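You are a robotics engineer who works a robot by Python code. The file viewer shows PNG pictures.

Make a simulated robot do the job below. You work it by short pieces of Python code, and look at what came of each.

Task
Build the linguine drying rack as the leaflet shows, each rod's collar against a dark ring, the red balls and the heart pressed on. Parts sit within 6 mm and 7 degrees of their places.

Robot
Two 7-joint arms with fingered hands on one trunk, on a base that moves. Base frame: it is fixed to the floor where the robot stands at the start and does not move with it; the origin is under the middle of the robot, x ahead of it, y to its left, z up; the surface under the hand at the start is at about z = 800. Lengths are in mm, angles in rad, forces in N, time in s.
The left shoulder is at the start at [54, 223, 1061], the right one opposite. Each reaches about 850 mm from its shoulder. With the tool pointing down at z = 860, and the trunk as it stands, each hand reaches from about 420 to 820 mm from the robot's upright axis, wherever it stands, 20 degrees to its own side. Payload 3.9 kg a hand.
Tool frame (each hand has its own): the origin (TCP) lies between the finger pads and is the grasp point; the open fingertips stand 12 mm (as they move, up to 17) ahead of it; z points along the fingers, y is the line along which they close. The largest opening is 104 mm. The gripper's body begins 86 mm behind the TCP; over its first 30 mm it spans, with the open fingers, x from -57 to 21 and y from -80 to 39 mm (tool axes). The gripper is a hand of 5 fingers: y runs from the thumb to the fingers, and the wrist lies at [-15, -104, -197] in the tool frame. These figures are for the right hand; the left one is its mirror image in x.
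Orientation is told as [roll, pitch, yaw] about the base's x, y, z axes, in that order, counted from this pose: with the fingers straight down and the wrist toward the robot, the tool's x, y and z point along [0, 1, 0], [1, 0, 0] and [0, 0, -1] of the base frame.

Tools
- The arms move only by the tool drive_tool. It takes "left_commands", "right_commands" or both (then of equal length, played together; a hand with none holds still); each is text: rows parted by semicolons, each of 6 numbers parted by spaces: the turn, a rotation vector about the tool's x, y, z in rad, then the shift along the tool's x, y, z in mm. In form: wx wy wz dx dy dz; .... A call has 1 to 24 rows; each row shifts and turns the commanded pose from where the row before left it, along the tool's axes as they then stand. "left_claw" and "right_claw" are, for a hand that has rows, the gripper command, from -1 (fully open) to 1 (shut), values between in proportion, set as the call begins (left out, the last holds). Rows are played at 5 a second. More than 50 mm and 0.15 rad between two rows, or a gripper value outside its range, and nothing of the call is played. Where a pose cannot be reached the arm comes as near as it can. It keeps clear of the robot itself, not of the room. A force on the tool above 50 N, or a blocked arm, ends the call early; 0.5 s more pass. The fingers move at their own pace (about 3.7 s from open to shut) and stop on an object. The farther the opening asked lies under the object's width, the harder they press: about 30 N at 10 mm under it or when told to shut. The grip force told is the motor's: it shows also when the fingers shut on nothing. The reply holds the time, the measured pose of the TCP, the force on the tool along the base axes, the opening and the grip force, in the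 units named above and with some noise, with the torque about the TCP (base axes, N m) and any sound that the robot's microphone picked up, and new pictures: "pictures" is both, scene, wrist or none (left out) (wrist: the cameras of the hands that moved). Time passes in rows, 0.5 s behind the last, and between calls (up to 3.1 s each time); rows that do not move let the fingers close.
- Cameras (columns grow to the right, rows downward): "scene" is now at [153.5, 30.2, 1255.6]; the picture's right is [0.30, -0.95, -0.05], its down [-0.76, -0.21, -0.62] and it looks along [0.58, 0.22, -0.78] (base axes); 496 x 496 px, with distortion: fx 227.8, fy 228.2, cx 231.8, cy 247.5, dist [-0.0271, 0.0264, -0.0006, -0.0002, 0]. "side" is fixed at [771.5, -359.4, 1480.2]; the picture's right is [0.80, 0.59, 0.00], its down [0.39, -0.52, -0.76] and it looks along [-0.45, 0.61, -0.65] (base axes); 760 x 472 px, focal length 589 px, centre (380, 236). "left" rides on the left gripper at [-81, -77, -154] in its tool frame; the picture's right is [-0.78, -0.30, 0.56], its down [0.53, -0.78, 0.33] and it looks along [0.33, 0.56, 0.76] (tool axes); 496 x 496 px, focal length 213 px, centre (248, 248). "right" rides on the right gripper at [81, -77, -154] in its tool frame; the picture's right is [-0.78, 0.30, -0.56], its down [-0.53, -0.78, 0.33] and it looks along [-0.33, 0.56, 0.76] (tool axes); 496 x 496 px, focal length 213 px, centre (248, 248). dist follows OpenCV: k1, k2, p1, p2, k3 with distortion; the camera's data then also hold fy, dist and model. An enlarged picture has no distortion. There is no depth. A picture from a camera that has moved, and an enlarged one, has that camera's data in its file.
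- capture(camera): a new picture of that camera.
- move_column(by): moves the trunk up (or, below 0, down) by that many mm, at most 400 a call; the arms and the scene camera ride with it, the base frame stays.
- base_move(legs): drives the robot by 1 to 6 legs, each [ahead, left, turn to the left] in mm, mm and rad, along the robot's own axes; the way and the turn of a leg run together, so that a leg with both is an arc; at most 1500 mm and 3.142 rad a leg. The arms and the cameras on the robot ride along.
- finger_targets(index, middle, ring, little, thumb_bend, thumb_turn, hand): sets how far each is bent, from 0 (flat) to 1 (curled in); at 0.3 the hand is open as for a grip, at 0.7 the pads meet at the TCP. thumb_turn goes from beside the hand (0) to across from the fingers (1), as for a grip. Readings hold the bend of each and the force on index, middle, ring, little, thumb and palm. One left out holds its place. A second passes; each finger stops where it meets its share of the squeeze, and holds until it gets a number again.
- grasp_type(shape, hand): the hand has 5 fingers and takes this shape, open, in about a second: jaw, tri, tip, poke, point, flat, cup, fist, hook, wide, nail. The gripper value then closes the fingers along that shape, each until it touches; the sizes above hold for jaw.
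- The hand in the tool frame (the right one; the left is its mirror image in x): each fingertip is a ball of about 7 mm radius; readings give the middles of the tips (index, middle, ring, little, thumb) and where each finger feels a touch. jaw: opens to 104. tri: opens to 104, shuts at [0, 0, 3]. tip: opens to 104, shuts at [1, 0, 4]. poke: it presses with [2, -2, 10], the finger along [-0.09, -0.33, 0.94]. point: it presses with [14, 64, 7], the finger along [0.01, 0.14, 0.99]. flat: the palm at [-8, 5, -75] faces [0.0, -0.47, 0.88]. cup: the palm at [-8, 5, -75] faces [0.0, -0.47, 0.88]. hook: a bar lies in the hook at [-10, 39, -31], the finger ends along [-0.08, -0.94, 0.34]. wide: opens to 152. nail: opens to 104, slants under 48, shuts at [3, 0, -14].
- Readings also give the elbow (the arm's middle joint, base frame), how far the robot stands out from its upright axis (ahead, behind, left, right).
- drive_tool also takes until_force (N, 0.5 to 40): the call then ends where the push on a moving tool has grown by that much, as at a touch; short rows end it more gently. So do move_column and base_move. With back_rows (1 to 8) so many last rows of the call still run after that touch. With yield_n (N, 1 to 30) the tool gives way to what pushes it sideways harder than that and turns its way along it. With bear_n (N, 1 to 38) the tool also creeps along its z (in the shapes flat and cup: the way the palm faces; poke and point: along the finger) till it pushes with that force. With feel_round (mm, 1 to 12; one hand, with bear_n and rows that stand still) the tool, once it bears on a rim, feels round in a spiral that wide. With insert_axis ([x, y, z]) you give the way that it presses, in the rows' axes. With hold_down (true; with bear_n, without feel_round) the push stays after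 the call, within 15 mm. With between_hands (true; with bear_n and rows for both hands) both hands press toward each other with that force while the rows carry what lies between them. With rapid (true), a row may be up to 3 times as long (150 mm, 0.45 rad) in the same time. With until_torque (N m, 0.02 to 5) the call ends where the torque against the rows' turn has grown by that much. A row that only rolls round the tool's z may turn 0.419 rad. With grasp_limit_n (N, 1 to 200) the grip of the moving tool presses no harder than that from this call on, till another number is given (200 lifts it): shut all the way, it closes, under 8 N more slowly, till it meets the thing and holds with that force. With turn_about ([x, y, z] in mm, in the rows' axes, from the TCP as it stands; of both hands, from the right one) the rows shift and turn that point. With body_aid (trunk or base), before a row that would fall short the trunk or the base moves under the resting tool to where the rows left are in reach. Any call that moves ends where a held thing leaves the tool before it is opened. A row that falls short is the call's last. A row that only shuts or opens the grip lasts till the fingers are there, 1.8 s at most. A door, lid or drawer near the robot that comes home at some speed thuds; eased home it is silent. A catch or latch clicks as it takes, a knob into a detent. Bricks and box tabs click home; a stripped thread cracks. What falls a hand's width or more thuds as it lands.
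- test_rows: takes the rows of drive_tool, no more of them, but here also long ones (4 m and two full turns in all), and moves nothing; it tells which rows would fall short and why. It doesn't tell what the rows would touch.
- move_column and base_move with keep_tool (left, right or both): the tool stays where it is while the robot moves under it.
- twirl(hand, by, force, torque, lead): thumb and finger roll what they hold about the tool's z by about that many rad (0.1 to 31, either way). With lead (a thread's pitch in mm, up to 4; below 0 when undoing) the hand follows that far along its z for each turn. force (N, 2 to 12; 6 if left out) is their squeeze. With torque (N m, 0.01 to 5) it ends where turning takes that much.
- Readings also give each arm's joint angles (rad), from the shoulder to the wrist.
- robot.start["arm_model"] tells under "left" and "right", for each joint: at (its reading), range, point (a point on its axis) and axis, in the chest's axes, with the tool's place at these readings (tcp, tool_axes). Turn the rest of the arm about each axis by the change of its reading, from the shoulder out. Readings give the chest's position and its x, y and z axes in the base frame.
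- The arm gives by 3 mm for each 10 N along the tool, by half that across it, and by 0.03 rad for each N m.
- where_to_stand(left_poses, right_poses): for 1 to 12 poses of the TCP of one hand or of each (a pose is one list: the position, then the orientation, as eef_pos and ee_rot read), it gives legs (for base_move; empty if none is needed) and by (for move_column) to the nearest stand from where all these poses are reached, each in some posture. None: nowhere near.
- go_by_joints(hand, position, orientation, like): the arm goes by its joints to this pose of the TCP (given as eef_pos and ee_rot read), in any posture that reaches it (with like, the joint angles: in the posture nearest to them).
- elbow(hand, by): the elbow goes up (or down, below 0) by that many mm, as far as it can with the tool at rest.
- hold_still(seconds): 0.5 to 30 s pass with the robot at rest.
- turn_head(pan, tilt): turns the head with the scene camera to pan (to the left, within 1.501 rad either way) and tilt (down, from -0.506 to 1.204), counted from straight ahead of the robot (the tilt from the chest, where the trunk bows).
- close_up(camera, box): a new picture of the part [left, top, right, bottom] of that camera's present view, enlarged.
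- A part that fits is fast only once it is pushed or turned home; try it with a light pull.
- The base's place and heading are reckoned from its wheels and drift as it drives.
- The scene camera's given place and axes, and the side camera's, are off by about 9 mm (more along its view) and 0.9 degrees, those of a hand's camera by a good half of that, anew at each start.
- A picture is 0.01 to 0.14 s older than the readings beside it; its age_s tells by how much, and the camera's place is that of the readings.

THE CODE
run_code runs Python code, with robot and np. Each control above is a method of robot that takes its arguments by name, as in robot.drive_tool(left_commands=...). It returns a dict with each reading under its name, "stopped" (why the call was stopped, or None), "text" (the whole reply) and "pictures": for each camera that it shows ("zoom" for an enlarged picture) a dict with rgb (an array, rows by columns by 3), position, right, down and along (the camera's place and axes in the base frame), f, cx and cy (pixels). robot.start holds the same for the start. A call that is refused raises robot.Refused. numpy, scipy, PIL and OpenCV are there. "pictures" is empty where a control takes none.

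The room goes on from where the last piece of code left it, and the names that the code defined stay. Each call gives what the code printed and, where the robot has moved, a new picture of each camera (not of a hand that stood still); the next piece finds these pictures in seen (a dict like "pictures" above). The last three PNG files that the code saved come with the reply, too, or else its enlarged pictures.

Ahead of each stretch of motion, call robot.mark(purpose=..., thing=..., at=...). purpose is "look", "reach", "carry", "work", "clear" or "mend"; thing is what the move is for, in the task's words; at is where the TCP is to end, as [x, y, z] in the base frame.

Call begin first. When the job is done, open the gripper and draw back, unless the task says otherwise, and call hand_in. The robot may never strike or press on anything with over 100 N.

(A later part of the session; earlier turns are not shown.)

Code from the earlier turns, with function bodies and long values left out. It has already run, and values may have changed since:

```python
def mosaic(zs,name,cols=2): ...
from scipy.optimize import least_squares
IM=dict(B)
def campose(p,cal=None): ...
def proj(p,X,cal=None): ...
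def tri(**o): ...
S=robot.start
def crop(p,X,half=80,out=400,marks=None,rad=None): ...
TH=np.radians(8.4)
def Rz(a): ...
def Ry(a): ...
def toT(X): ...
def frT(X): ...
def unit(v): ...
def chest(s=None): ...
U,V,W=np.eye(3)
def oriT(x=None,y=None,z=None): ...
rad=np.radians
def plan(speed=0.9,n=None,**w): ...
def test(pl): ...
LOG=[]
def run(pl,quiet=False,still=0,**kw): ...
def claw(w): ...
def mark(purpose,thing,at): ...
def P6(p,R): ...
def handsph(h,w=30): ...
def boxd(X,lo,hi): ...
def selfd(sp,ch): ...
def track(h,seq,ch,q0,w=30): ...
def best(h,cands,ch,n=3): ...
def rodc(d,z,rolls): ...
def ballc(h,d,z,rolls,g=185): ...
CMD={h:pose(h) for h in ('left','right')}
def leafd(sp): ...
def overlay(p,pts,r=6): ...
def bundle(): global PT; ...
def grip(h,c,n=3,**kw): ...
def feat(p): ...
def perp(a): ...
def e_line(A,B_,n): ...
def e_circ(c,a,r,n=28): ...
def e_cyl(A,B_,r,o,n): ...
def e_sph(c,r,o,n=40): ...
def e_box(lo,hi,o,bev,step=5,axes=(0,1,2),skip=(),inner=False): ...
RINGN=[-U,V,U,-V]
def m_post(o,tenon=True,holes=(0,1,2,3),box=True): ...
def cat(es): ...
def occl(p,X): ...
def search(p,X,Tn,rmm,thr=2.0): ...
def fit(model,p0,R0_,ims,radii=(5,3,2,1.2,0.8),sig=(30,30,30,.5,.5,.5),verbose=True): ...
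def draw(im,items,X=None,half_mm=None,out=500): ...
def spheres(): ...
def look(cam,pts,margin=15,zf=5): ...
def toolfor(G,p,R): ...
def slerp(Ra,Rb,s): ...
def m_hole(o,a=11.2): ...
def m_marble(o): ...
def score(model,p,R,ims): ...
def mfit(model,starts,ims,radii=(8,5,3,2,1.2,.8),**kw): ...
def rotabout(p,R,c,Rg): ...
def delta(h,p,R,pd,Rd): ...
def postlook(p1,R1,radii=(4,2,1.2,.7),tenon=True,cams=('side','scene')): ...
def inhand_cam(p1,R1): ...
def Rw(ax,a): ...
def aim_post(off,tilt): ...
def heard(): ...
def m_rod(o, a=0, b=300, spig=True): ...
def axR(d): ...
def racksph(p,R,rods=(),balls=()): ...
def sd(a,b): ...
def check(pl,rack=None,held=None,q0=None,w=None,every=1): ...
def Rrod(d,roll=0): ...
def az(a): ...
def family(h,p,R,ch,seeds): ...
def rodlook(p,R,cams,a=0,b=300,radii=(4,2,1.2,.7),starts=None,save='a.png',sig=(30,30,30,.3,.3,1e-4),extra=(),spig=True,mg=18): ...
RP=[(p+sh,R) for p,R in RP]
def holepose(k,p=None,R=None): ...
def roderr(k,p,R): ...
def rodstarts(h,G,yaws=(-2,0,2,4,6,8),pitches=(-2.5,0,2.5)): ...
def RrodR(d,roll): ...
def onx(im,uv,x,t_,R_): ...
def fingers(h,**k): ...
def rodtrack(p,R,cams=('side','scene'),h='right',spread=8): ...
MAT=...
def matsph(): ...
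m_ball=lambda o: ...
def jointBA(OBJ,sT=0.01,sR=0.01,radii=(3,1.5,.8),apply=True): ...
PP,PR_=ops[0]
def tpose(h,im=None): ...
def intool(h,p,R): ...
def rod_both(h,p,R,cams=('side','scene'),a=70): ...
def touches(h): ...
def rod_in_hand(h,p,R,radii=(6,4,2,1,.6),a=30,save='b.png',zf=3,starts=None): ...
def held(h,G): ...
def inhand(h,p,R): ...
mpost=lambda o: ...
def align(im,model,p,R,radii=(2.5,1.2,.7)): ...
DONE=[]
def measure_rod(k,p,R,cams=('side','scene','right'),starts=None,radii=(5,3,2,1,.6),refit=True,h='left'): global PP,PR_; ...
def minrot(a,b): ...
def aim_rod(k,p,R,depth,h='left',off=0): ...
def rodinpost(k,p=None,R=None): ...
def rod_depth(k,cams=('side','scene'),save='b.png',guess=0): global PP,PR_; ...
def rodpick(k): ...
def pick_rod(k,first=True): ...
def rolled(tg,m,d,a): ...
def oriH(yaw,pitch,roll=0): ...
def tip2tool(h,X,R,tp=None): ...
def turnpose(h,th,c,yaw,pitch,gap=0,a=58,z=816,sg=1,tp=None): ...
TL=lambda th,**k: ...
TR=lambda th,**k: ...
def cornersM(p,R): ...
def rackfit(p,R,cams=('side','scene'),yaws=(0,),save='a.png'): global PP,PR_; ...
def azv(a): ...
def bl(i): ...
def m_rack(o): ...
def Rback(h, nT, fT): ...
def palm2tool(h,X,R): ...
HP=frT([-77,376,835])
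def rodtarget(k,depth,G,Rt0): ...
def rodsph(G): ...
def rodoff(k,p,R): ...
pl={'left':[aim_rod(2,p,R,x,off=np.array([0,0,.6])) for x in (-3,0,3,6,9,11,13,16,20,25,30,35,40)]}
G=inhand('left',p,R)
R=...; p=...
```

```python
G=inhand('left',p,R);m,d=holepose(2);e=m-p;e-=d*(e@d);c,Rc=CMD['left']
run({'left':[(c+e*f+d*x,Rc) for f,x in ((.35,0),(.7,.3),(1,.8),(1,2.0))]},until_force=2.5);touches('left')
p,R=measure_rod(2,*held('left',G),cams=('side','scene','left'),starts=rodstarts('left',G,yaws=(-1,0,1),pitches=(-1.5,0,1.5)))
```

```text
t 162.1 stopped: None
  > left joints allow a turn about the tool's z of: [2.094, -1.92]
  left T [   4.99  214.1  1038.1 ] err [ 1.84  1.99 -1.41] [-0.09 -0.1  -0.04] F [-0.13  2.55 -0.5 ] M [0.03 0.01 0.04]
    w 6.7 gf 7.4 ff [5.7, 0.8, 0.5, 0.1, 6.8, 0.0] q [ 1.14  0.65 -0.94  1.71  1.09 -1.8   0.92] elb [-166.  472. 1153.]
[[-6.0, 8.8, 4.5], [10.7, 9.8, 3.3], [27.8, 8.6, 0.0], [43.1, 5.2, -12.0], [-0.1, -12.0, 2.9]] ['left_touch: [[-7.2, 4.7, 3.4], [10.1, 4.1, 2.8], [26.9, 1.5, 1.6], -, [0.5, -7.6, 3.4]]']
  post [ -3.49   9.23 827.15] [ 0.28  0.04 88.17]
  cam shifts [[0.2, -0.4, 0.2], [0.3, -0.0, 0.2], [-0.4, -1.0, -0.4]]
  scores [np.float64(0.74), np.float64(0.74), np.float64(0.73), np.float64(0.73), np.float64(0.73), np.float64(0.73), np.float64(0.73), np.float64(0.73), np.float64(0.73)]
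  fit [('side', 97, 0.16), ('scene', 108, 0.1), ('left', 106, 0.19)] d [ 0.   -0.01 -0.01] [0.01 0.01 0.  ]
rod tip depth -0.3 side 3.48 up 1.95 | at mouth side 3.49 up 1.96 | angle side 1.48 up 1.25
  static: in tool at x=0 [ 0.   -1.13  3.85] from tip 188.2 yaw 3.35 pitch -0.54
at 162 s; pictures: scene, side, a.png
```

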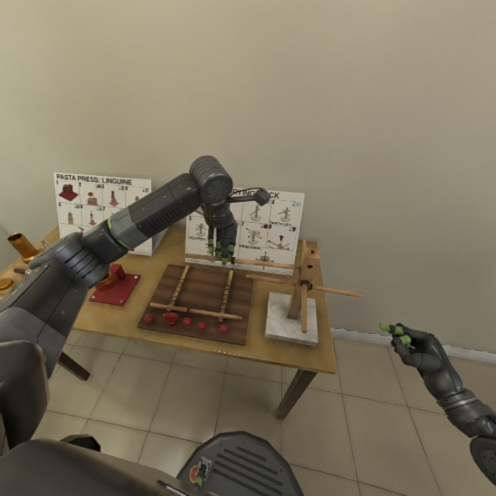

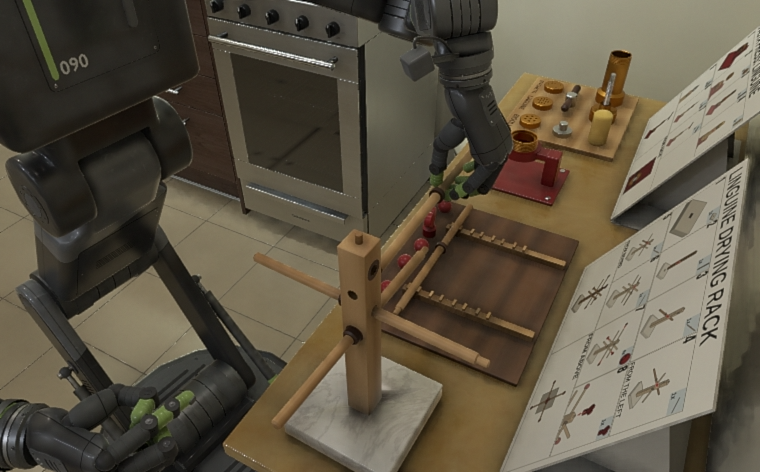

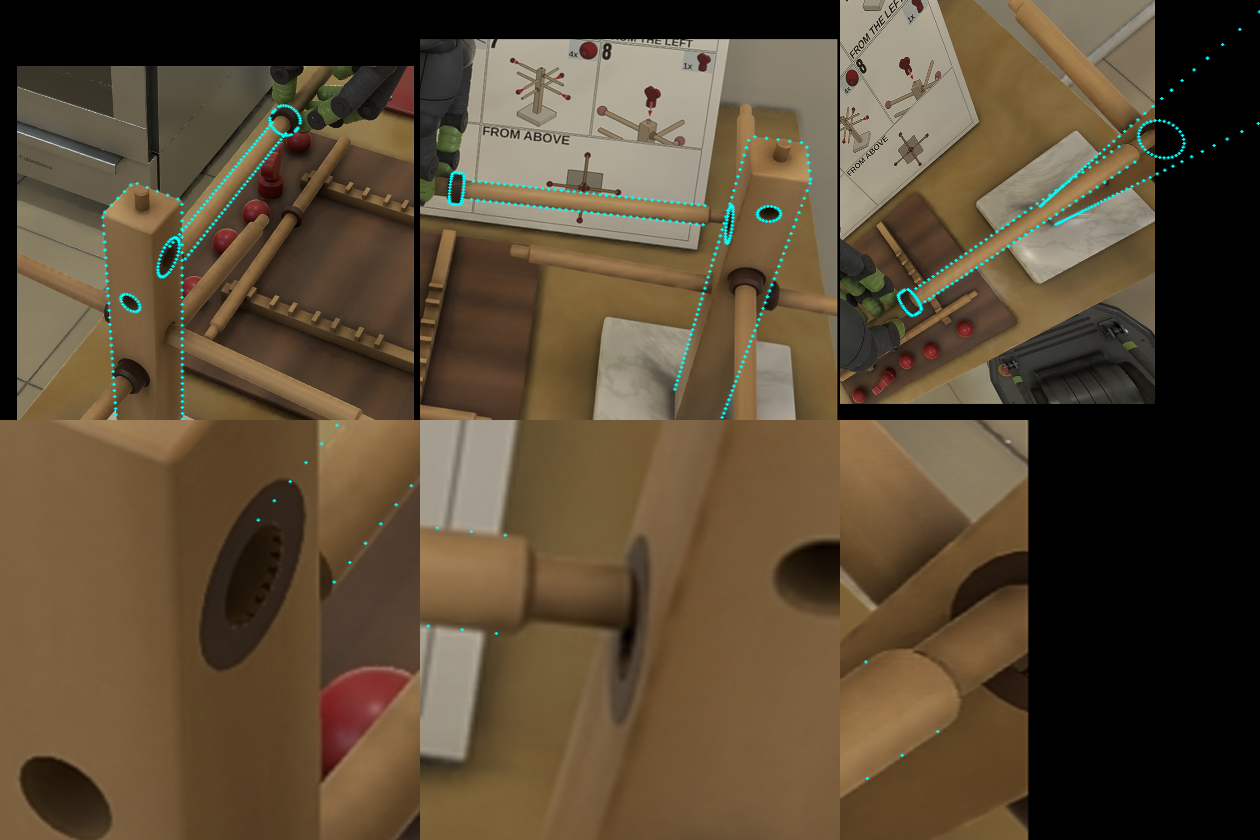

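```python
G=inhand('left',p,R);c,Rc=CMD['left']
run({'left':[(c-d*x,Rc) for x in (2,4,4.5)]});touches('left')
p,R=measure_rod(2,*held('left',G),cams=('side','scene','left'),starts=rodstarts('left',G,yaws=(-1,0,1),pitches=(-1.5,0,1.5)))
```

```text
t 163.0 stopped: None
  > left joints allow a turn about the tool's z of: [2.094, -1.92]
  left T [   5.45  215.85 1039.6 ] err [ 2.14 -0.75  0.08] [-0.14 -0.1  -0.13] F [ 0.03 -0.51 -0.9 ] M [ 0.    0.02 -0.01]
    w 6.7 gf 7.4 ff [5.6, 0.9, 0.6, 0.0, 6.9, 0.1] q [ 1.13  0.66 -0.93  1.71  1.1  -1.8   0.92] elb [-172.  473. 1156.]
[[-6.0, 8.8, 4.5], [10.7, 9.8, 3.3], [27.8, 8.6, 0.0], [43.1, 5.2, -12.0], [-0.1, -12.0, 2.9]] ['left_touch: [[-7.0, 4.4, 3.7], [9.7, 4.2, 3.0], [27.6, 3.0, 2.7], -, [0.8, -7.2, 3.1]]']
  post [ -3.47   9.2  827.15] [ 0.27  0.07 88.12]
  cam shifts [[0.2, -0.3, 0.2], [0.2, -0.0, 0.2], [-0.5, -0.9, -0.4]]
  scores [np.float64(0.6), np.float64(0.59), np.float64(0.59), np.float64(0.59), np.float64(0.59), np.float64(0.59), np.float64(0.59), np.float64(0.59), np.float64(0.59)]
  fit [('side', 97, 0.2), ('scene', 116, 0.09), ('left', 113, 0.31)] d [-0.01  0.01  0.04] [-0.  0.  0.]
rod tip depth -2.6 side 1.69 up 0.30 | at mouth side 1.74 up 0.33 | angle side 1.16 up 0.80
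  static: in tool at x=0 [ 0.   -0.74  3.89] from tip 188.7 yaw 3.24 pitch 0.04
at 163 s; pictures: scene, side, a.png
```

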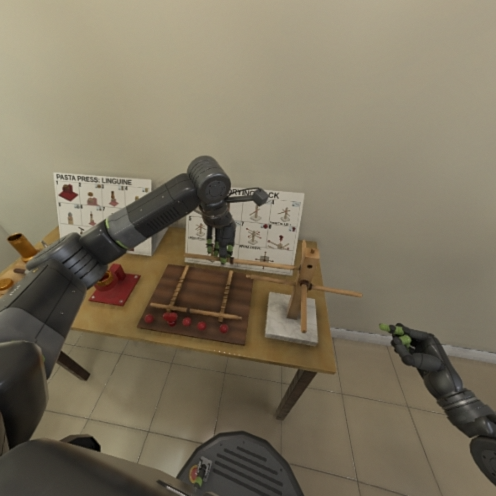

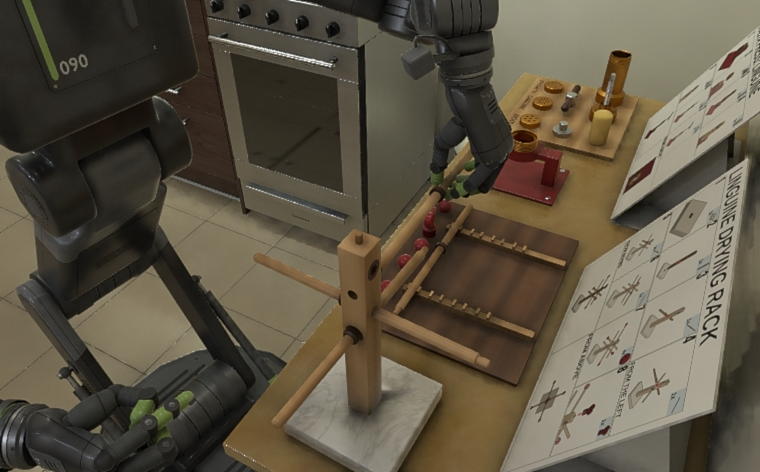

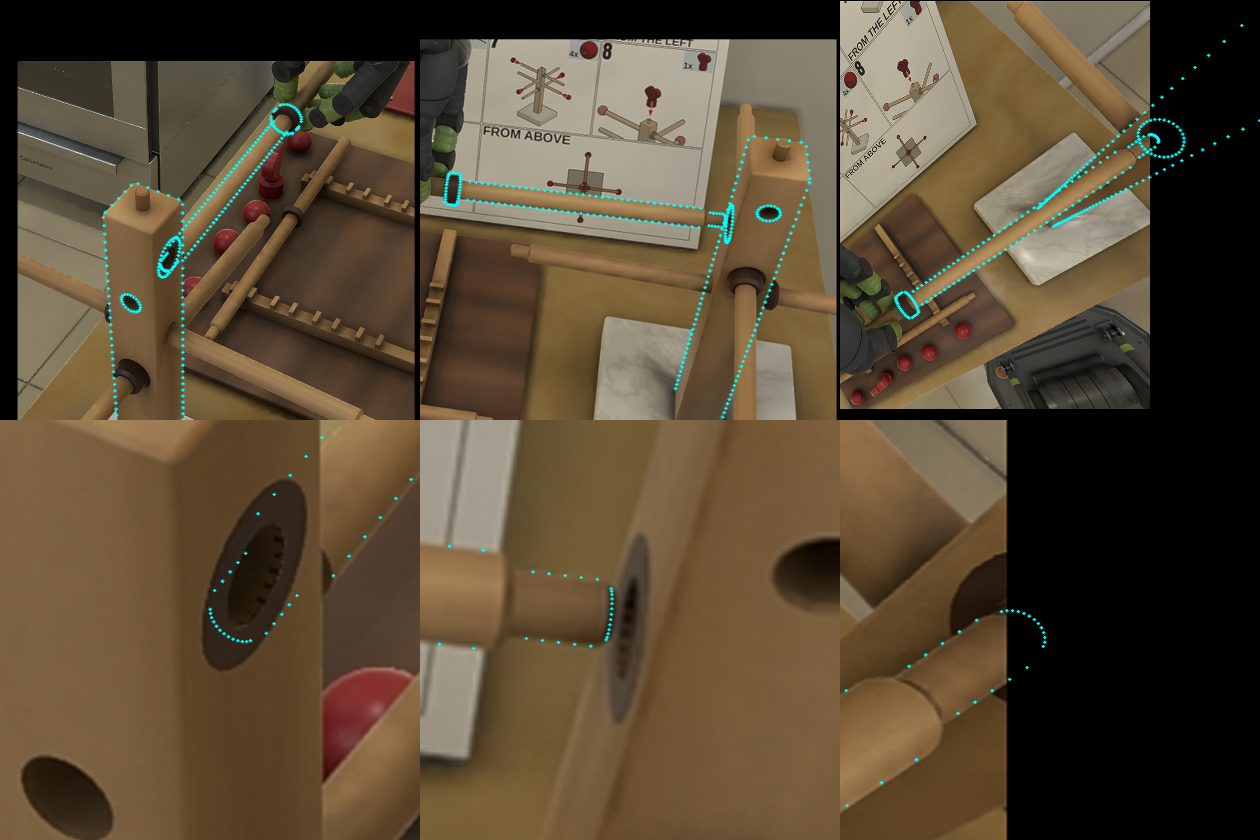

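```python
G=inhand('left',p,R);m,d=holepose(2);e=m-p;e-=d*(e@d);c,Rc=CMD['left']
run({'left':[(c+e*f+d*x,Rc) for f,x in ((.8,1),(1,3.5),(1,6.5),(1,9.5))]},until_force=2.5);touches('left')
p,R=measure_rod(2,*held('left',G),cams=('side','scene','left'),starts=rodstarts('left',G,yaws=(-1,0,1),pitches=(-1.5,0,1.5)))
```

```text
t 164.3 stopped: None
  > left joints allow a turn about the tool's z of: [2.094, -1.92]
  left T [   1.69  207.51 1039.1 ] err [ 0.38  0.35 -0.1 ] [-0.04 -0.11 -0.24] F [ 0.23  0.17 -1.1 ] M [0.   0.01 0.  ]
    w 6.7 gf 7.7 ff [5.6, 0.8, 0.5, 0.1, 6.9, 0.1] q [ 1.14  0.64 -0.94  1.71  1.09 -1.8   0.94] elb [-167.  467. 1155.]
[[-6.0, 8.8, 4.5], [10.7, 9.8, 3.3], [27.8, 8.6, 0.0], [43.1, 5.2, -12.0], [-0.1, -12.0, 2.9]] ['left_touch: [[-7.1, 5.0, 4.3], [10.2, 3.9, 3.0], [27.3, 2.6, 1.7], -, [0.3, -7.1, 3.3]]']
  post [ -4.03   9.29 827.17] [ 0.38  0.15 88.21]
  cam shifts [[0.2, -0.2, 0.2], [0.3, -0.1, 0.2], [-0.6, 0.3, -0.7]]
  scores [np.float64(0.58), np.float64(0.58), np.float64(0.58), np.float64(0.58), np.float64(0.58), np.float64(0.58), np.float64(0.58), np.float64(0.58), np.float64(0.57)]
  fit [('side', 92, 0.28), ('scene', 107, 0.11), ('left', 105, 0.42)] d [0.02 0.   0.02] [-0.    0.01  0.  ]
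rod tip depth 5.5 side 0.25 up 0.28 | at mouth side 0.14 up 0.21 | angle side 1.14 up 0.76
  static: in tool at x=0 [ 0.   -0.17  4.68] from tip 189.1 yaw 3.25 pitch 0.00
at 164 s; pictures: scene, left, side, a.png
```

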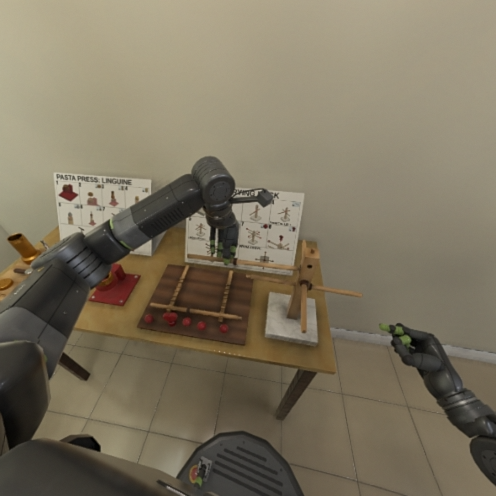

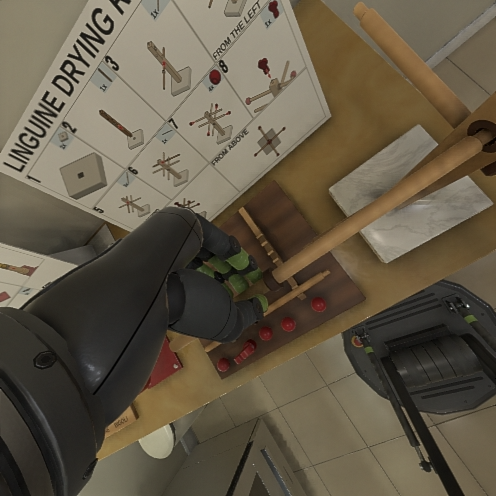

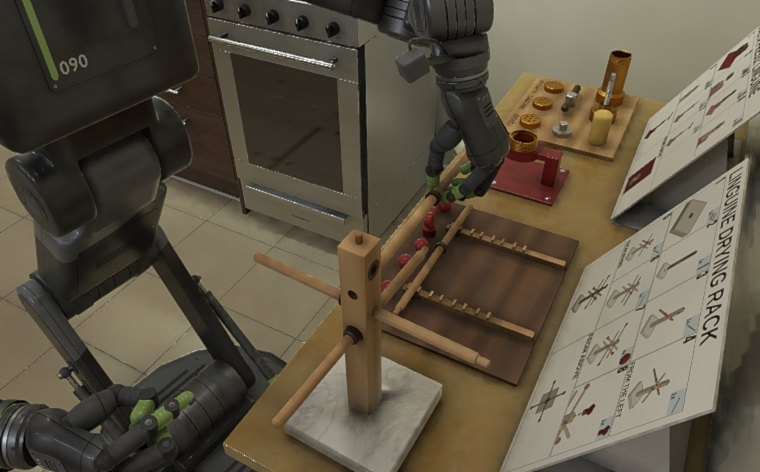

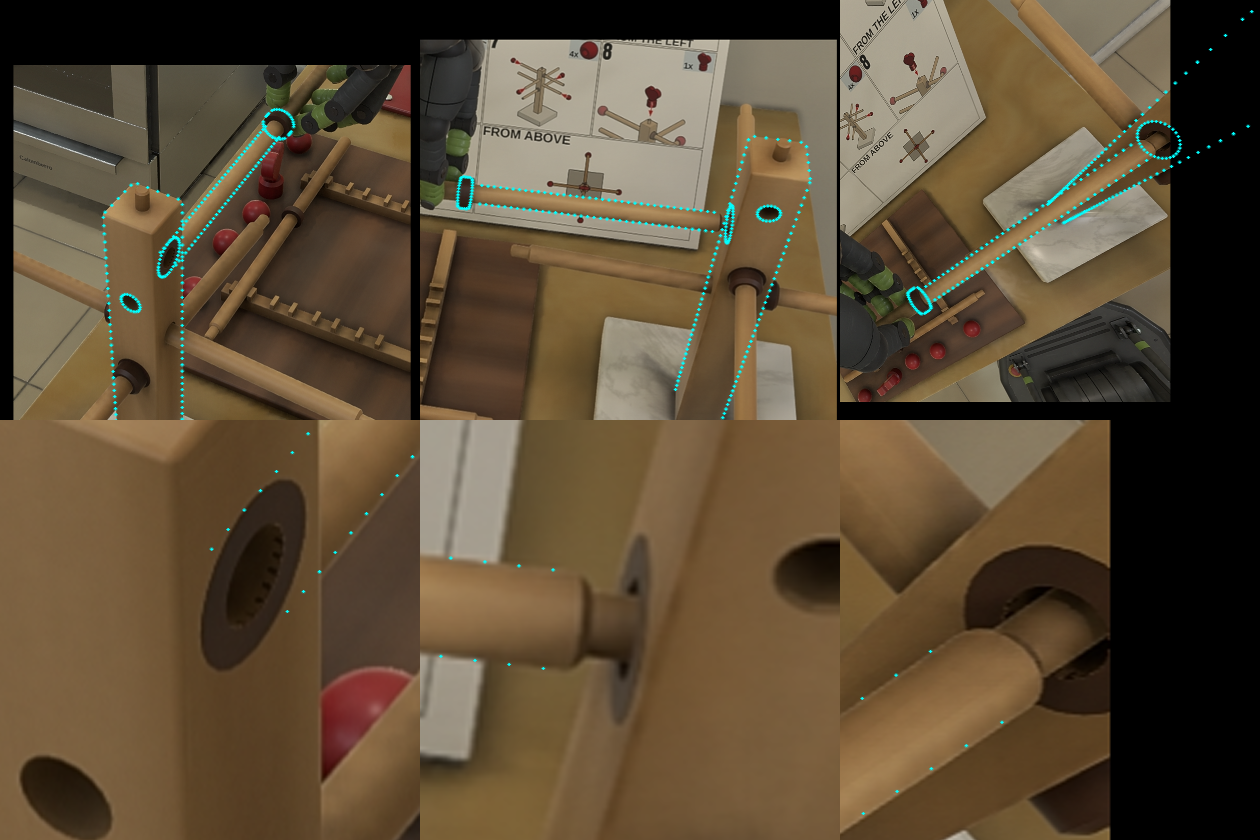

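```python
G=inhand('left',p,R);m,d=holepose(2);c,Rc=CMD['left'];dep=(p-m)@d
def feed(k,p,R,xs,x0=15,x1=32):
    m,d=holepose(k);c,Rc=CMD['left'];dep=(p-m)@d;out=[]
    for x in xs:
        f=float(np.clip((x-x0)/(x1-x0),0,1));a=(c+R[:,2]*(x-dep),Rc);b=aim_rod(k,p,R,x)
        out.append((a[0]*(1-f)+b[0]*f,slerp(a[1],b[1],f)))
    return out
s1=feed(2,p,R,(8,10.5,13,16,20,25,30,35,40));s2=feed(2,p,R,np.linspace(50,150,10))
r=run({'left':s1+s2},until_force=2.5);touches('left')
if not r['stopped']: p,R=rod_depth(2,guess=-16)
```

```text
t 171.0 stopped: None
  > left joints allow a turn about the tool's z of: [2.094, -1.396]
  left T [   2.63   63.22 1039.  ] err [ 2.33  0.66 -2.06] [-0.2   0.21 -0.28] F [ 0.54 -0.48 -0.4 ] M [ 0.01 -0.01  0.03]
    w 6.7 gf 7.4 ff [6.5, 0.9, 0.1, 0.0, 7.1, 0.1] q [ 1.27  0.28 -1.1   1.47  1.04 -1.79  1.08] elb [-128.  347. 1169.]
[[-5.8, 9.0, 4.5], [11.4, 9.1, 4.0], [27.8, 8.6, 0.0], [43.1, 5.2, -12.0], [-0.1, -12.0, 2.9]] ['left_touch: [[-6.7, 3.6, 4.1], [10.0, 2.8, 3.0], -, -, [0.0, -7.7, 2.3]]']
  post [ -2.89   8.99 827.17] [ 0.15 -0.   87.88]
  fit [('side', 96, 0.07), ('scene', 169, 0.11)] d [-2.25 -0.79  0.14] [ 0.32 -1.04 -0.  ]
rod tip depth 150.1 side 2.25 up 0.79 | at mouth side -0.49 up -0.05 | angle side 1.04 up 0.32
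at 171 s; pictures: scene, left, side, b.png
```

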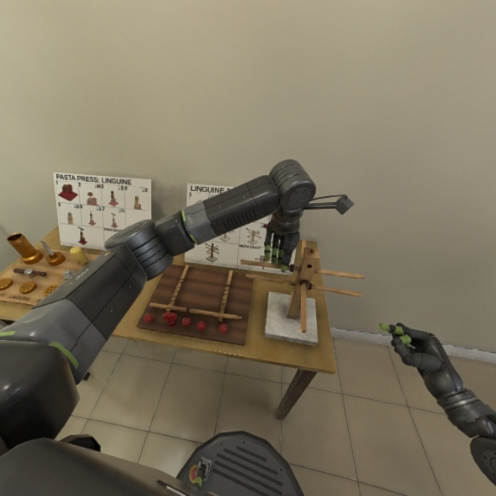

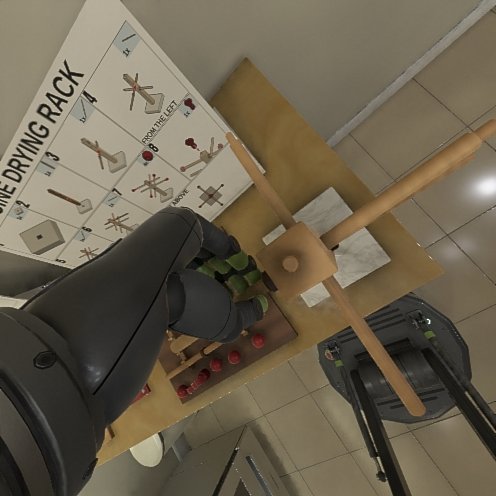

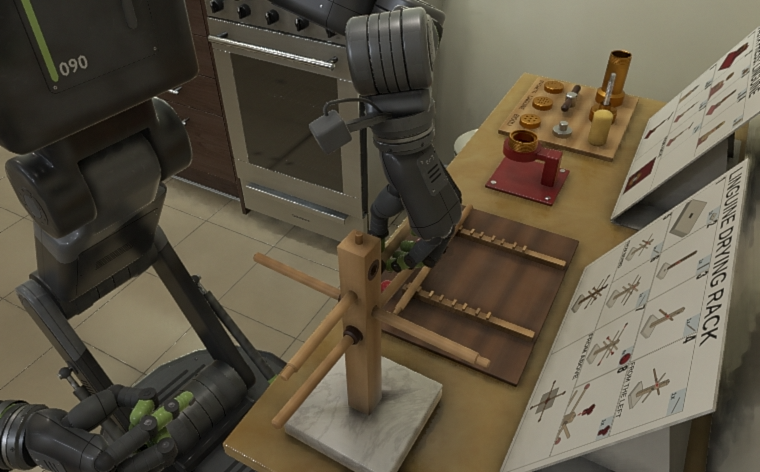

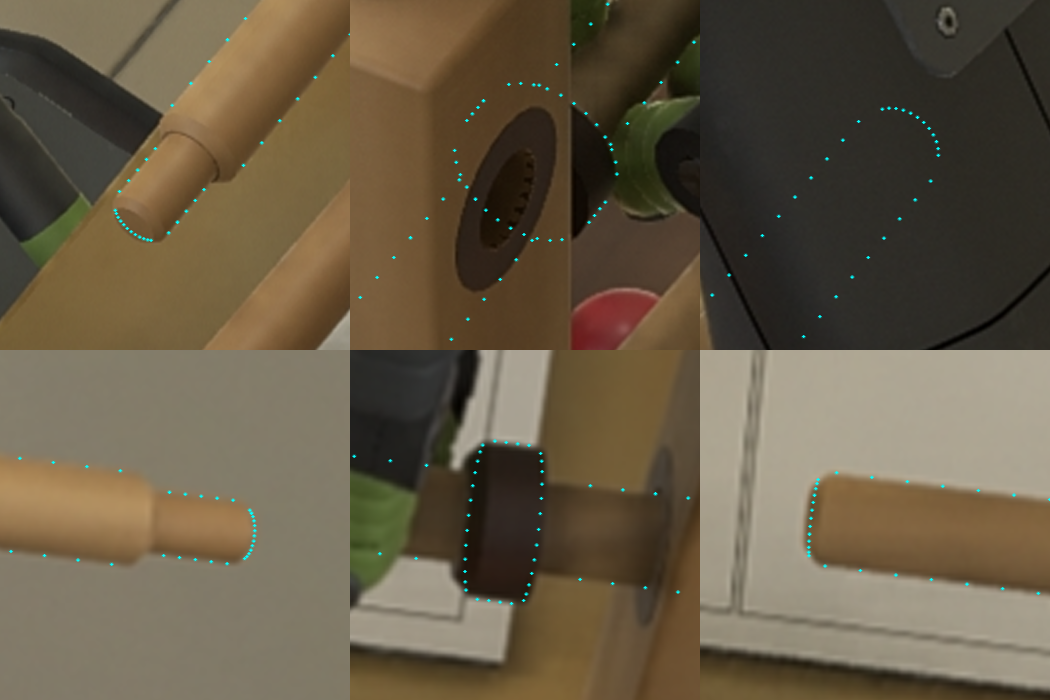

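```python
m,d=holepose(2);c,Rc=CMD['left'];mark('work','rod 3',c+d*16)
r=run({'left':[(c+d*x,Rc@Ry(rad(-a))) for x,a in ((5,1),(9.5,2),(13,3),(15,3),(16.5,3),(17.5,3))]},until_force=2.5);touches('left')
p,R=rod_depth(2,guess=-1)
```

```text
t 172.8 stopped: stopped in row 6 (left hand): the force on the tool changed by as much as was asked; the commanded pose now lies on the row's line, as far along as the tool got
  > left joints allow a turn about the tool's z of: [2.094, -1.396]
  > stopped in row 6 (left hand): the force on the tool changed by as much as was asked; the commanded pose now lies on the row's line, as far along as the tool got
  left T [   1.51   48.12 1040.3 ] err [ 1.86  3.05 -0.73] [ 0.07  0.13 -0.58] F [ 1.2   1.95 -0.9 ] M [ 0.06 -0.02 -0.01]
    w 6.7 gf 7.5 ff [6.7, 1.2, 0.2, 0.1, 7.0, 0.0] q [ 1.26  0.25 -1.08  1.46  1.03 -1.77  1.1 ] elb [-128.  342. 1168.]
[[-5.8, 9.0, 4.5], [11.4, 9.1, 4.0], [26.9, 8.8, -0.1], [43.1, 5.2, -12.0], [-0.1, -12.0, 2.9]] ['left_touch: [[-5.5, 4.8, 3.7], [10.6, 3.6, 2.8], -, -, [1.7, -7.8, 3.0]]']
  post [ -2.86   8.99 827.18] [ 0.14 -0.03 87.75]
  fit [('side', 88, 0.04), ('scene', 163, 0.08)] d [-1.83 -2.02 -0.39] [ 0.63 -0.83 -0.  ]
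rod tip depth 164.6 side 1.83 up 2.02 | at mouth side -0.56 up 0.22 | angle side 0.83 up 0.63
at 173 s; pictures: scene, left, side, b.png
```

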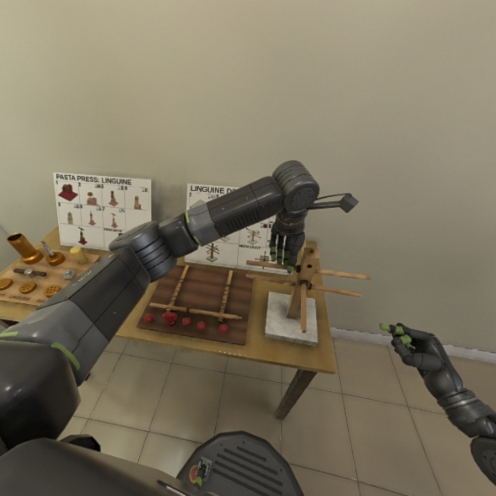

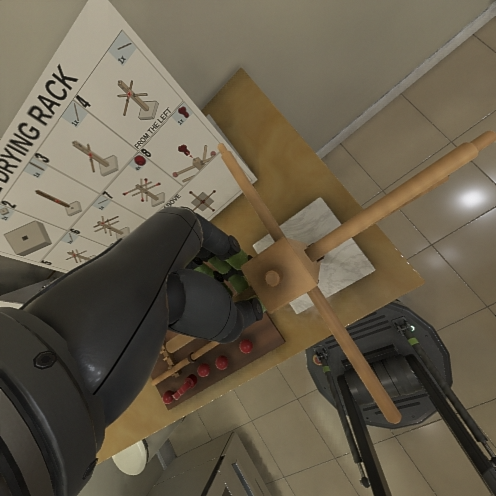

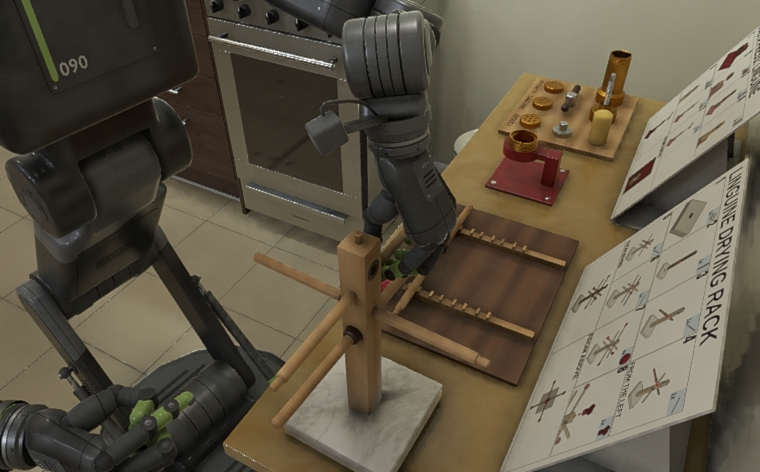

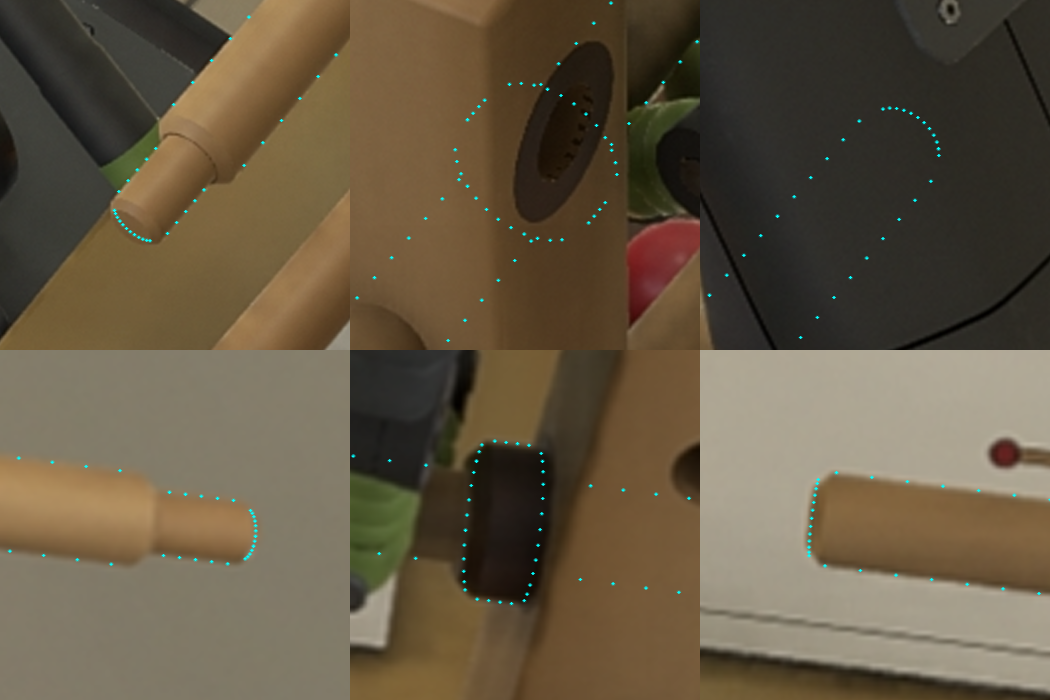

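```python
DONE.append(2)
for s in LOG:
    hd=[l for l in s['text'].split('\n') if l.startswith('heard')]
    if 80<s['clock']<104 or hd:
        print(s['clock'],'L',toT(np.array(s['left_eef_pos'])).round(1),(np.array(s['left_force'])@Rz(TH)).round(1),'R',(np.array(s['right_force'])@Rz(TH)).round(1),s['left_grip_width'],hd)
```

```text
31.3 L [ -3.2   2.7 951.8] [1.8 0.4 6.8] R [-0.  -0.7  0.2] 25.0 ['heard: snap']
35.2 L [ -1.8   2.1 963.2] [ 1.7 -0.4 -2. ] R [-0.5  0.4 -0.4] 24.6 ['heard: pop']
37.6 L [ -3.3   2.  952.2] [3.3 0.4 3.5] R [0.1 1.2 0.4] 24.0 ['heard: snap']
80.2 L [-34.6  84.2 895.7] [-1.1 -0.2 -0.2] R [-0.4 -0.   0.2] 6.3 []
83.9 L [-234.4    6.1  977.9] [ 0.2 -0.5 -0.5] R [-0.2 -0.2 -0.2] 6.2 []
86.3 L [-209.4    6.5  975.4] [0.8 0.3 0.1] R [4.8 0.4 0.4] 4.9 []
89.0 L [-170.1    6.6  975.2] [ 0.   0.1 -0.3] R [ 2.7 -0.2  0.8] 4.8 []
94.5 L [-43.5   4.1 974.5] [-0.1 -0.8  1.2] R [ 3.4 -0.5 -0.6] 4.4 []
96.0 L [-36.5   5.  975.8] [-5.7 -0.8  1.2] R [ 4.7 -0.8  0.6] 5.2 []
97.3 L [-36.1   4.2 974.5] [-9.6  1.7  0.9] R [5.7 0.3 0.4] 3.8 []
98.4 L [-39.6   4.6 976.1] [ 0.2 -0.4  0.2] R [ 0.3 -0.3 -0.6] 21.3 []
103.9 L [ 37.7 353.8 853.7] [-0.4  0.1 -0.2] R [ 0.7 -1.   1.5] 21.3 []
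at 173 s; pictures: none, as the robot has not moved
```

```python
def cropmm(im,X,half_mm,out):
    o,Rc=campose(im);return crop(im,X,half_mm*im['f']/((X-o)@Rc[:,2]),out)
for c in ('side','scene','left','right'): IM['hc'+c]=cropmm(IM['h'+c],HP,40,560)
a=tri(hcscene=(269,252),hcleft=(250,372),hcright=(148,320));b=tri(hcscene=(272,184),hcleft=(217,273))
print(a,b)
a=a[0] if isinstance(a,tuple) else a;b=b[0] if isinstance(b,tuple) else b
print(toT(a),toT(b))
```

```text
(array([358.14, 324.1 , 853.75]), array([1.3 , 0.49, 1.18])) (array([368.63, 328.05, 853.82]), array([0.85, 0.85]))
[-84.18 371.81 853.75] [-73.23 374.19 853.82]
at 173 s; pictures: none, as the robot has not moved
```

```python
HM=dict(r=12.,h=17.,t=6.,lr=11.,ly=9.5,lz=43.)
def m_heart(o,H=None,lobes=True):
    H=H or HM;out=e_cyl(W*1.5,W*(H['h']-1.5),H['r'],o,8)
    P,Tn=e_circ(np.zeros(3),W,H['r'],48);s=(P@o)/H['r']/np.linalg.norm(o[:2]);k=s>.25 if o[2]>0 else s<-.25;out.append((P[k],Tn[k]))
    if lobes:
        b=1.0
        for sg in (1,-1):
            a=rad(np.linspace(-25,105,22));N=np.c_[0*a,sg*np.cos(a),np.sin(a)];Tn=np.c_[0*a,-sg*np.sin(a),np.cos(a)];C=np.array([0,sg*H['ly'],H['lz']])
            w=unit(o-np.array([0,sg*9.5,43]));fx=np.sign(w[0]);sx=np.where(N@w>0,-fx,fx)
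            nn=np.cross(Tn,w);nn/=np.linalg.norm(nn,axis=1)[:,None];nn*=np.sign((nn*(N+sx[:,None]*U)).sum(1))[:,None]
            out.append((C+N*(H['lr']-b)+sx[:,None]*U*(H['t']-b)+nn*b,Tn))
    return out
ims=[IM['h'+c] for c in ('side','scene','left')]
for im in ims: im['occ']=np.array([[0,0,0,1.]])
hp=frT([-78.7,373,806.]);hR=Rz(TH+rad(12));keys=['r','t','lr','ly','lz']
x=np.r_[hp,12,[HM[k] for k in keys],np.zeros(6)]
for rmm in (2.5,2,1.2,.8,.5):
    def pts(x,i):
        H=dict(HM,**dict(zip(keys,x[4:9])));Rh_=Rz(TH+rad(x[3]));P,Tn=cat(m_heart((campose(ims[i])[0]-hp)@hR,H));sh=[np.zeros(3),x[9:12],x[12:15]][i]
        return x[:3]+sh+P@Rh_.T,Tn@Rh_.T
    dat=[search(ims[i],*pts(x,i),rmm) for i in range(3)];fs=max(.15,rmm/4)
    def rr(x):
        e=np.concatenate([(((proj(ims[i],pts(x,i)[0])-u)*n).sum(1)/sc)[ok] for i,(ok,u,n,sc) in enumerate(dat)]);return np.r_[np.sign(e)*fs*np.sqrt(np.log1p((e/fs)**2)),x[9:]*.3,(x[2]-806)*.5]
    x=least_squares(rr,x).x
HM.update(zip(keys,x[4:9]));hp=x[:3]+(x[9:12]+x[12:15])/3;hR=Rz(TH+rad(x[3]));print(toT(hp),x[3],HM,x[9:])
mosaic([draw(ims[i],[(m_heart,x[:3]+[np.zeros(3),x[9:12],x[12:15]][i],hR)],HP,40,500) for i in range(3)],'a.png',3)
def heartsph(p,R): return np.array([np.r_[p+R@a[:3],a[3]] for a in np.array([(0,0,9,13),(0,0,27,9)]+[(0,y,z,7) for y in (-14,-7,0,7,14) for z in (38,47)],float)])
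MAT['h']=heartsph(hp,hR)
```

```text
[-78.74 373.24 806.91] 9.906329263828804 {'r': np.float64(11.984546272734658), 'h': 17.0, 't': np.float64(5.891535100675366), 'lr': np.float64(11.541847478006469), 'ly': np.float64(9.073028782398259), 'lz': np.float64(39.503437747908265)} [ 0.93 -0.59  0.29  0.14 -1.   -0.02]
at 173 s; pictures: a.png
```

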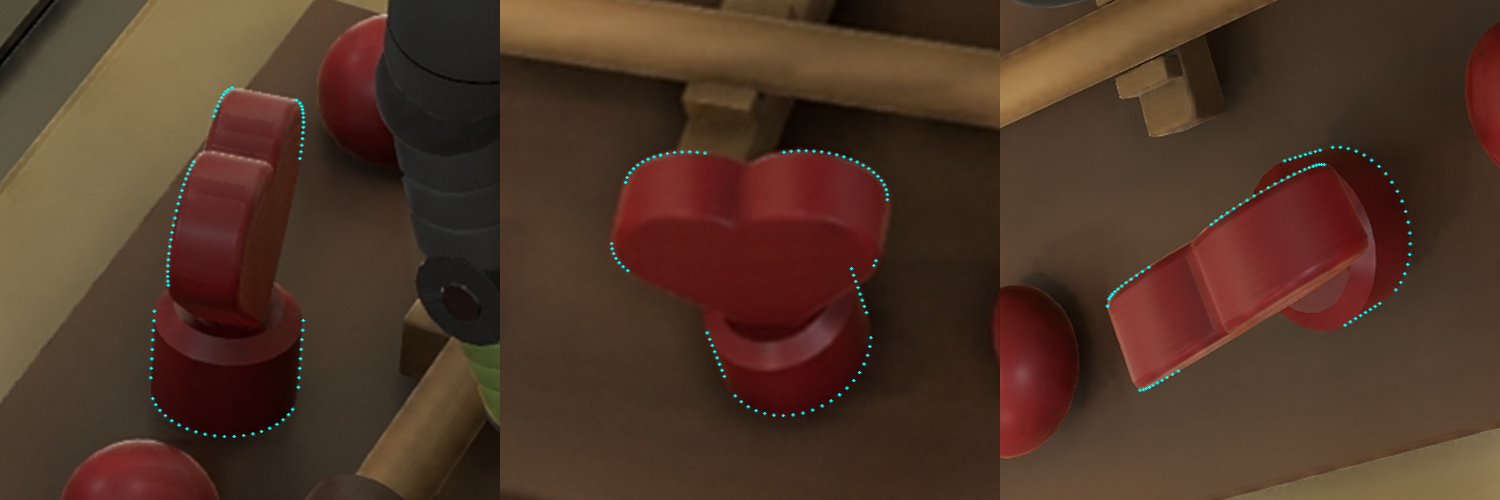

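```python
for roll in (0,10,15,20):
    Rt=Rrod(-V,roll);t_=RP[3][0]-RP[3][1][:,2]*190-Rt@[0,-1,3.7];s=handsph('left',21);sp=np.c_[t_+s[:,:3]@Rt.T,s[:,3]]
    print(roll,'heart %.1f b2 %.1f'%(sd(sp,MAT['h']),sd(sp,MAT['b2'])))
ch=chest()
def st(dx,dy,a=0): return Rz(rad(a))@ch[0]+[dx,dy,0],Rz(rad(a))@ch[1]
C=PP.copy()
def evalstand(c2):
    o={}
    n=PR_@RINGN[3];nT=n@Rz(TH)
    for roll in (-30,-15,0): o['r4/%d'%roll]=best('left',[(0,[(C+n*s+[0,0,243],Rrod(-nT*[1,1,0],roll)) for s in (225,150,40)])],c2,6)[0]
    o['bL']=best('left',[(0,[(C+Rz(TH)@[0,s,z],oriT(z=-V,y=W)@Rz(rad(r))) for s,z in ((200,150),(150,150),(150,240),(200,240))]) for r in (0,)],c2,6)[0]
    for r in (0,45,90): o['bR%d'%r]=best('right',[(0,[(C+Rz(TH)@[0,-s,z],oriT(z=V,y=W)@Rz(rad(r))) for s,z in ((200,180),(150,180),(150,210),(200,210))])],c2,6)[0]
    for y in (30,50,70): o['pR%d'%y]=best('right',[(0,[(frT([-78,v,z]),oriH(y,0)) for v,z in ((210,820),(278,820),(278,870))])],c2,6)[0]
    for y in (-30,0): o['pL%d'%y]=best('left',[(0,[(frT([-78,v,z]),oriH(y,0)) for v,z in ((326,820),(447,820),(447,870))])],c2,6)[0]
    for l in (0,35): o['H%d'%l]=best('left',[(0,[(C+[0,0,z],oriH(0,0)@Ry(rad(-l))) for z in (310,335)])],c2,6)[0]
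    return ' '.join('%s:%.2f'%kv for kv in o.items())
for s_ in ((80,0,0),(100,0,0),(120,0,0),(100,40,0),(120,40,0),(120,-30,0),(140,20,0)):
    print(s_,evalstand(st(*s_)))
```

```text
0 heart 1.3 b2 9.8
10 heart 5.8 b2 10.6
15 heart 7.7 b2 11.2
20 heart 9.9 b2 11.8
(80, 0, 0) r4/-30:-0.00 r4/-15:-0.08 r4/0:-1.00 bL:0.44 bR0:-1.00 bR45:0.65 bR90:0.70 pR30:0.14 pR50:0.28 pR70:0.27 pL-30:0.33 pL0:0.24 H0:0.50 H35:0.27
(100, 0, 0) r4/-30:0.27 r4/-15:0.24 r4/0:0.08 bL:0.46 bR0:-1.00 bR45:0.69 bR90:0.31 pR30:0.19 pR50:0.27 pR70:0.30 pL-30:0.29 pL0:0.20 H0:0.51 H35:0.21
(120, 0, 0) r4/-30:0.46 r4/-15:0.43 r4/0:0.32 bL:0.48 bR0:0.10 bR45:0.71 bR90:0.69 pR30:0.18 pR50:0.26 pR70:0.29 pL-30:0.25 pL0:0.17 H0:0.46 H35:0.15
(100, 40, 0) r4/-30:0.24 r4/-15:0.17 r4/0:-0.09 bL:0.55 bR0:-1.00 bR45:0.55 bR90:0.64 pR30:0.31 pR50:0.39 pR70:0.39 pL-30:0.24 pL0:0.14 H0:0.49 H35:0.28
(120, 40, 0) r4/-30:0.43 r4/-15:0.38 r4/0:0.23 bL:0.52 bR0:-1.00 bR45:0.60 bR90:0.67 pR30:0.18 pR50:0.27 pR70:0.42 pL-30:0.20 pL0:0.10 H0:0.48 H35:0.22
(120, -30, 0) r4/-30:0.46 r4/-15:0.45 r4/0:0.26 bL:0.38 bR0:0.19 bR45:0.74 bR90:0.64 pR30:0.10 pR50:0.18 pR70:0.21 pL-30:0.29 pL0:0.20 H0:0.38 H35:0.10
(140, 20, 0) r4/-30:0.56 r4/-15:0.57 r4/0:0.46 bL:0.51 bR0:0.10 bR45:0.62 bR90:0.66 pR30:0.06 pR50:0.13 pR70:0.24 pL-30:0.19 pL0:0.11 H0:0.46 H35:0.12
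at 173 s; pictures: none, as the robot has not moved
```

```python
cl,Rl=CMD['left'];Rt=Rrod(-V,13);t_=RP[3][0]-RP[3][1][:,2]*190-Rt@[0,-1,3.7]
hov=(t_-Rt[:,2]*22,Rt)
wl=[(cl-Rl[:,2]*30+Rz(TH)@[0,14,0],Rl),(frT([14,150,1068]),Rl),(frT([5,290,1010]),slerp(Rl,Rt,.4)),(hov[0]-Rt[:,2]*45,Rt),hov]
pl=plan(left=wl);obs=np.vstack([racksph(PP,PR_,DONE),matsph()])
check(pl,obs,w={'left':21});r=test(pl)
if r['text'].startswith('every'):
    mark('clear','rod 3',wl[0][0]);run({'left':[CMD['left']]},left_claw=claw(21))
    if S['left_grip_width']>17:
        mark('reach','rod 4',t_);run(pl);intool('left',*RP[3])
        ims=[look(c,np.array([t_+[0,0,70],hp,t_]),30,{'side':5,'scene':6}.get(c,3)) for c in ('side','scene','left','right')]
        mosaic([draw(im,[],t_+[0,0,20],70,450) for im in ims],'a.png',2)
```

```text
0 l [9.0, 54.0, 1056.0] e0 m0.26 self214 leaf228 low1036 rack9 arms230
1 l [14.0, 84.0, 1068.0] e0 m0.28 self224 leaf230 low1047 rack19 arms262
2 l [14.0, 125.0, 1068.0] e0 m0.31 self236 leaf230 low1047 rack17 arms298
3 l [14.0, 165.0, 1067.0] e0 m0.34 self244 leaf230 low1046 rack15 arms335
4 l [12.0, 205.0, 1058.0] e0 m0.39 self251 leaf227 low1037 rack33 arms369
5 l [10.0, 242.0, 1042.0] e0 m0.46 self254 leaf223 low1022 rack67 arms385
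6 l [7.0, 277.0, 1021.0] e0 m0.54 self258 leaf217 low1001 rack103 arms398
7 l [2.0, 306.0, 993.0] e0 m0.63 self257 leaf210 low974 rack122 arms405
8 l [-6.0, 329.0, 960.0] e0 m0.62 self254 leaf202 low943 rack108 arms407
9 l [-14.0, 346.0, 924.0] e0 m0.59 self249 leaf193 low907 rack69 arms405
10 l [-22.0, 351.0, 887.0] e0 m0.60 self244 leaf182 low871 rack34 arms399
11 l [-28.0, 351.0, 863.0] e0 m0.63 self240 leaf175 low846 rack17 arms395
12 l [-31.0, 351.0, 850.0] e0 m0.64 self238 leaf171 low833 rack12 arms393
{'left': array([ 0.94,  1.12, -1.42,  1.87,  0.79, -1.03,  1.1 ])}
every row is in reach
left fingertips at the last pose, as now bent (base frame): [[421.0, 304.0, 844.0], [418.0, 321.0, 844.0], [417.0, 337.0, 847.0], [413.0, 353.0, 860.0], [399.0, 307.0, 849.0]]
t 174.2 stopped: None
  > left joints allow a turn about the tool's z of: [2.094, -1.396]
  left T [   0.86   47.82 1038.9 ] err [-0.65 -0.31 -1.4 ] [0. 0. 0.] F [-0.25  1.05 -0.3 ] M [0.03 0.02 0.03]
    w 22.0 gf 0.0 ff [0.0, 0.0, 0.0, 0.1, 0.0, 0.0] q [ 1.26  0.25 -1.08  1.46  1.03 -1.77  1.1 ] elb [-129.  341. 1167.]
t 177.8 stopped: None
  > left joints allow a turn about the tool's z of: [3.491, -2.269]
  left T [-31.94 350.05 847.3 ] err [-0.96 -0.71 -2.99] [-0.28  0.06  0.26] F [-0.66  0.3   0.4 ] M [ 0.03 -0.    0.  ]
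    w 21.9 gf 0.1 ff [0.0, 0.0, 0.0, 0.0, 0.1, 0.0] q [ 0.68  1.08 -1.09  1.88  0.75 -1.13  1.01] elb [-289.  583. 1130.]
  static: in tool at x=0 [ 0.   -0.99 24.19] from tip 188.9 yaw -0.36 pitch 0.52
at 178 s; pictures: scene, left, side, a.png
```

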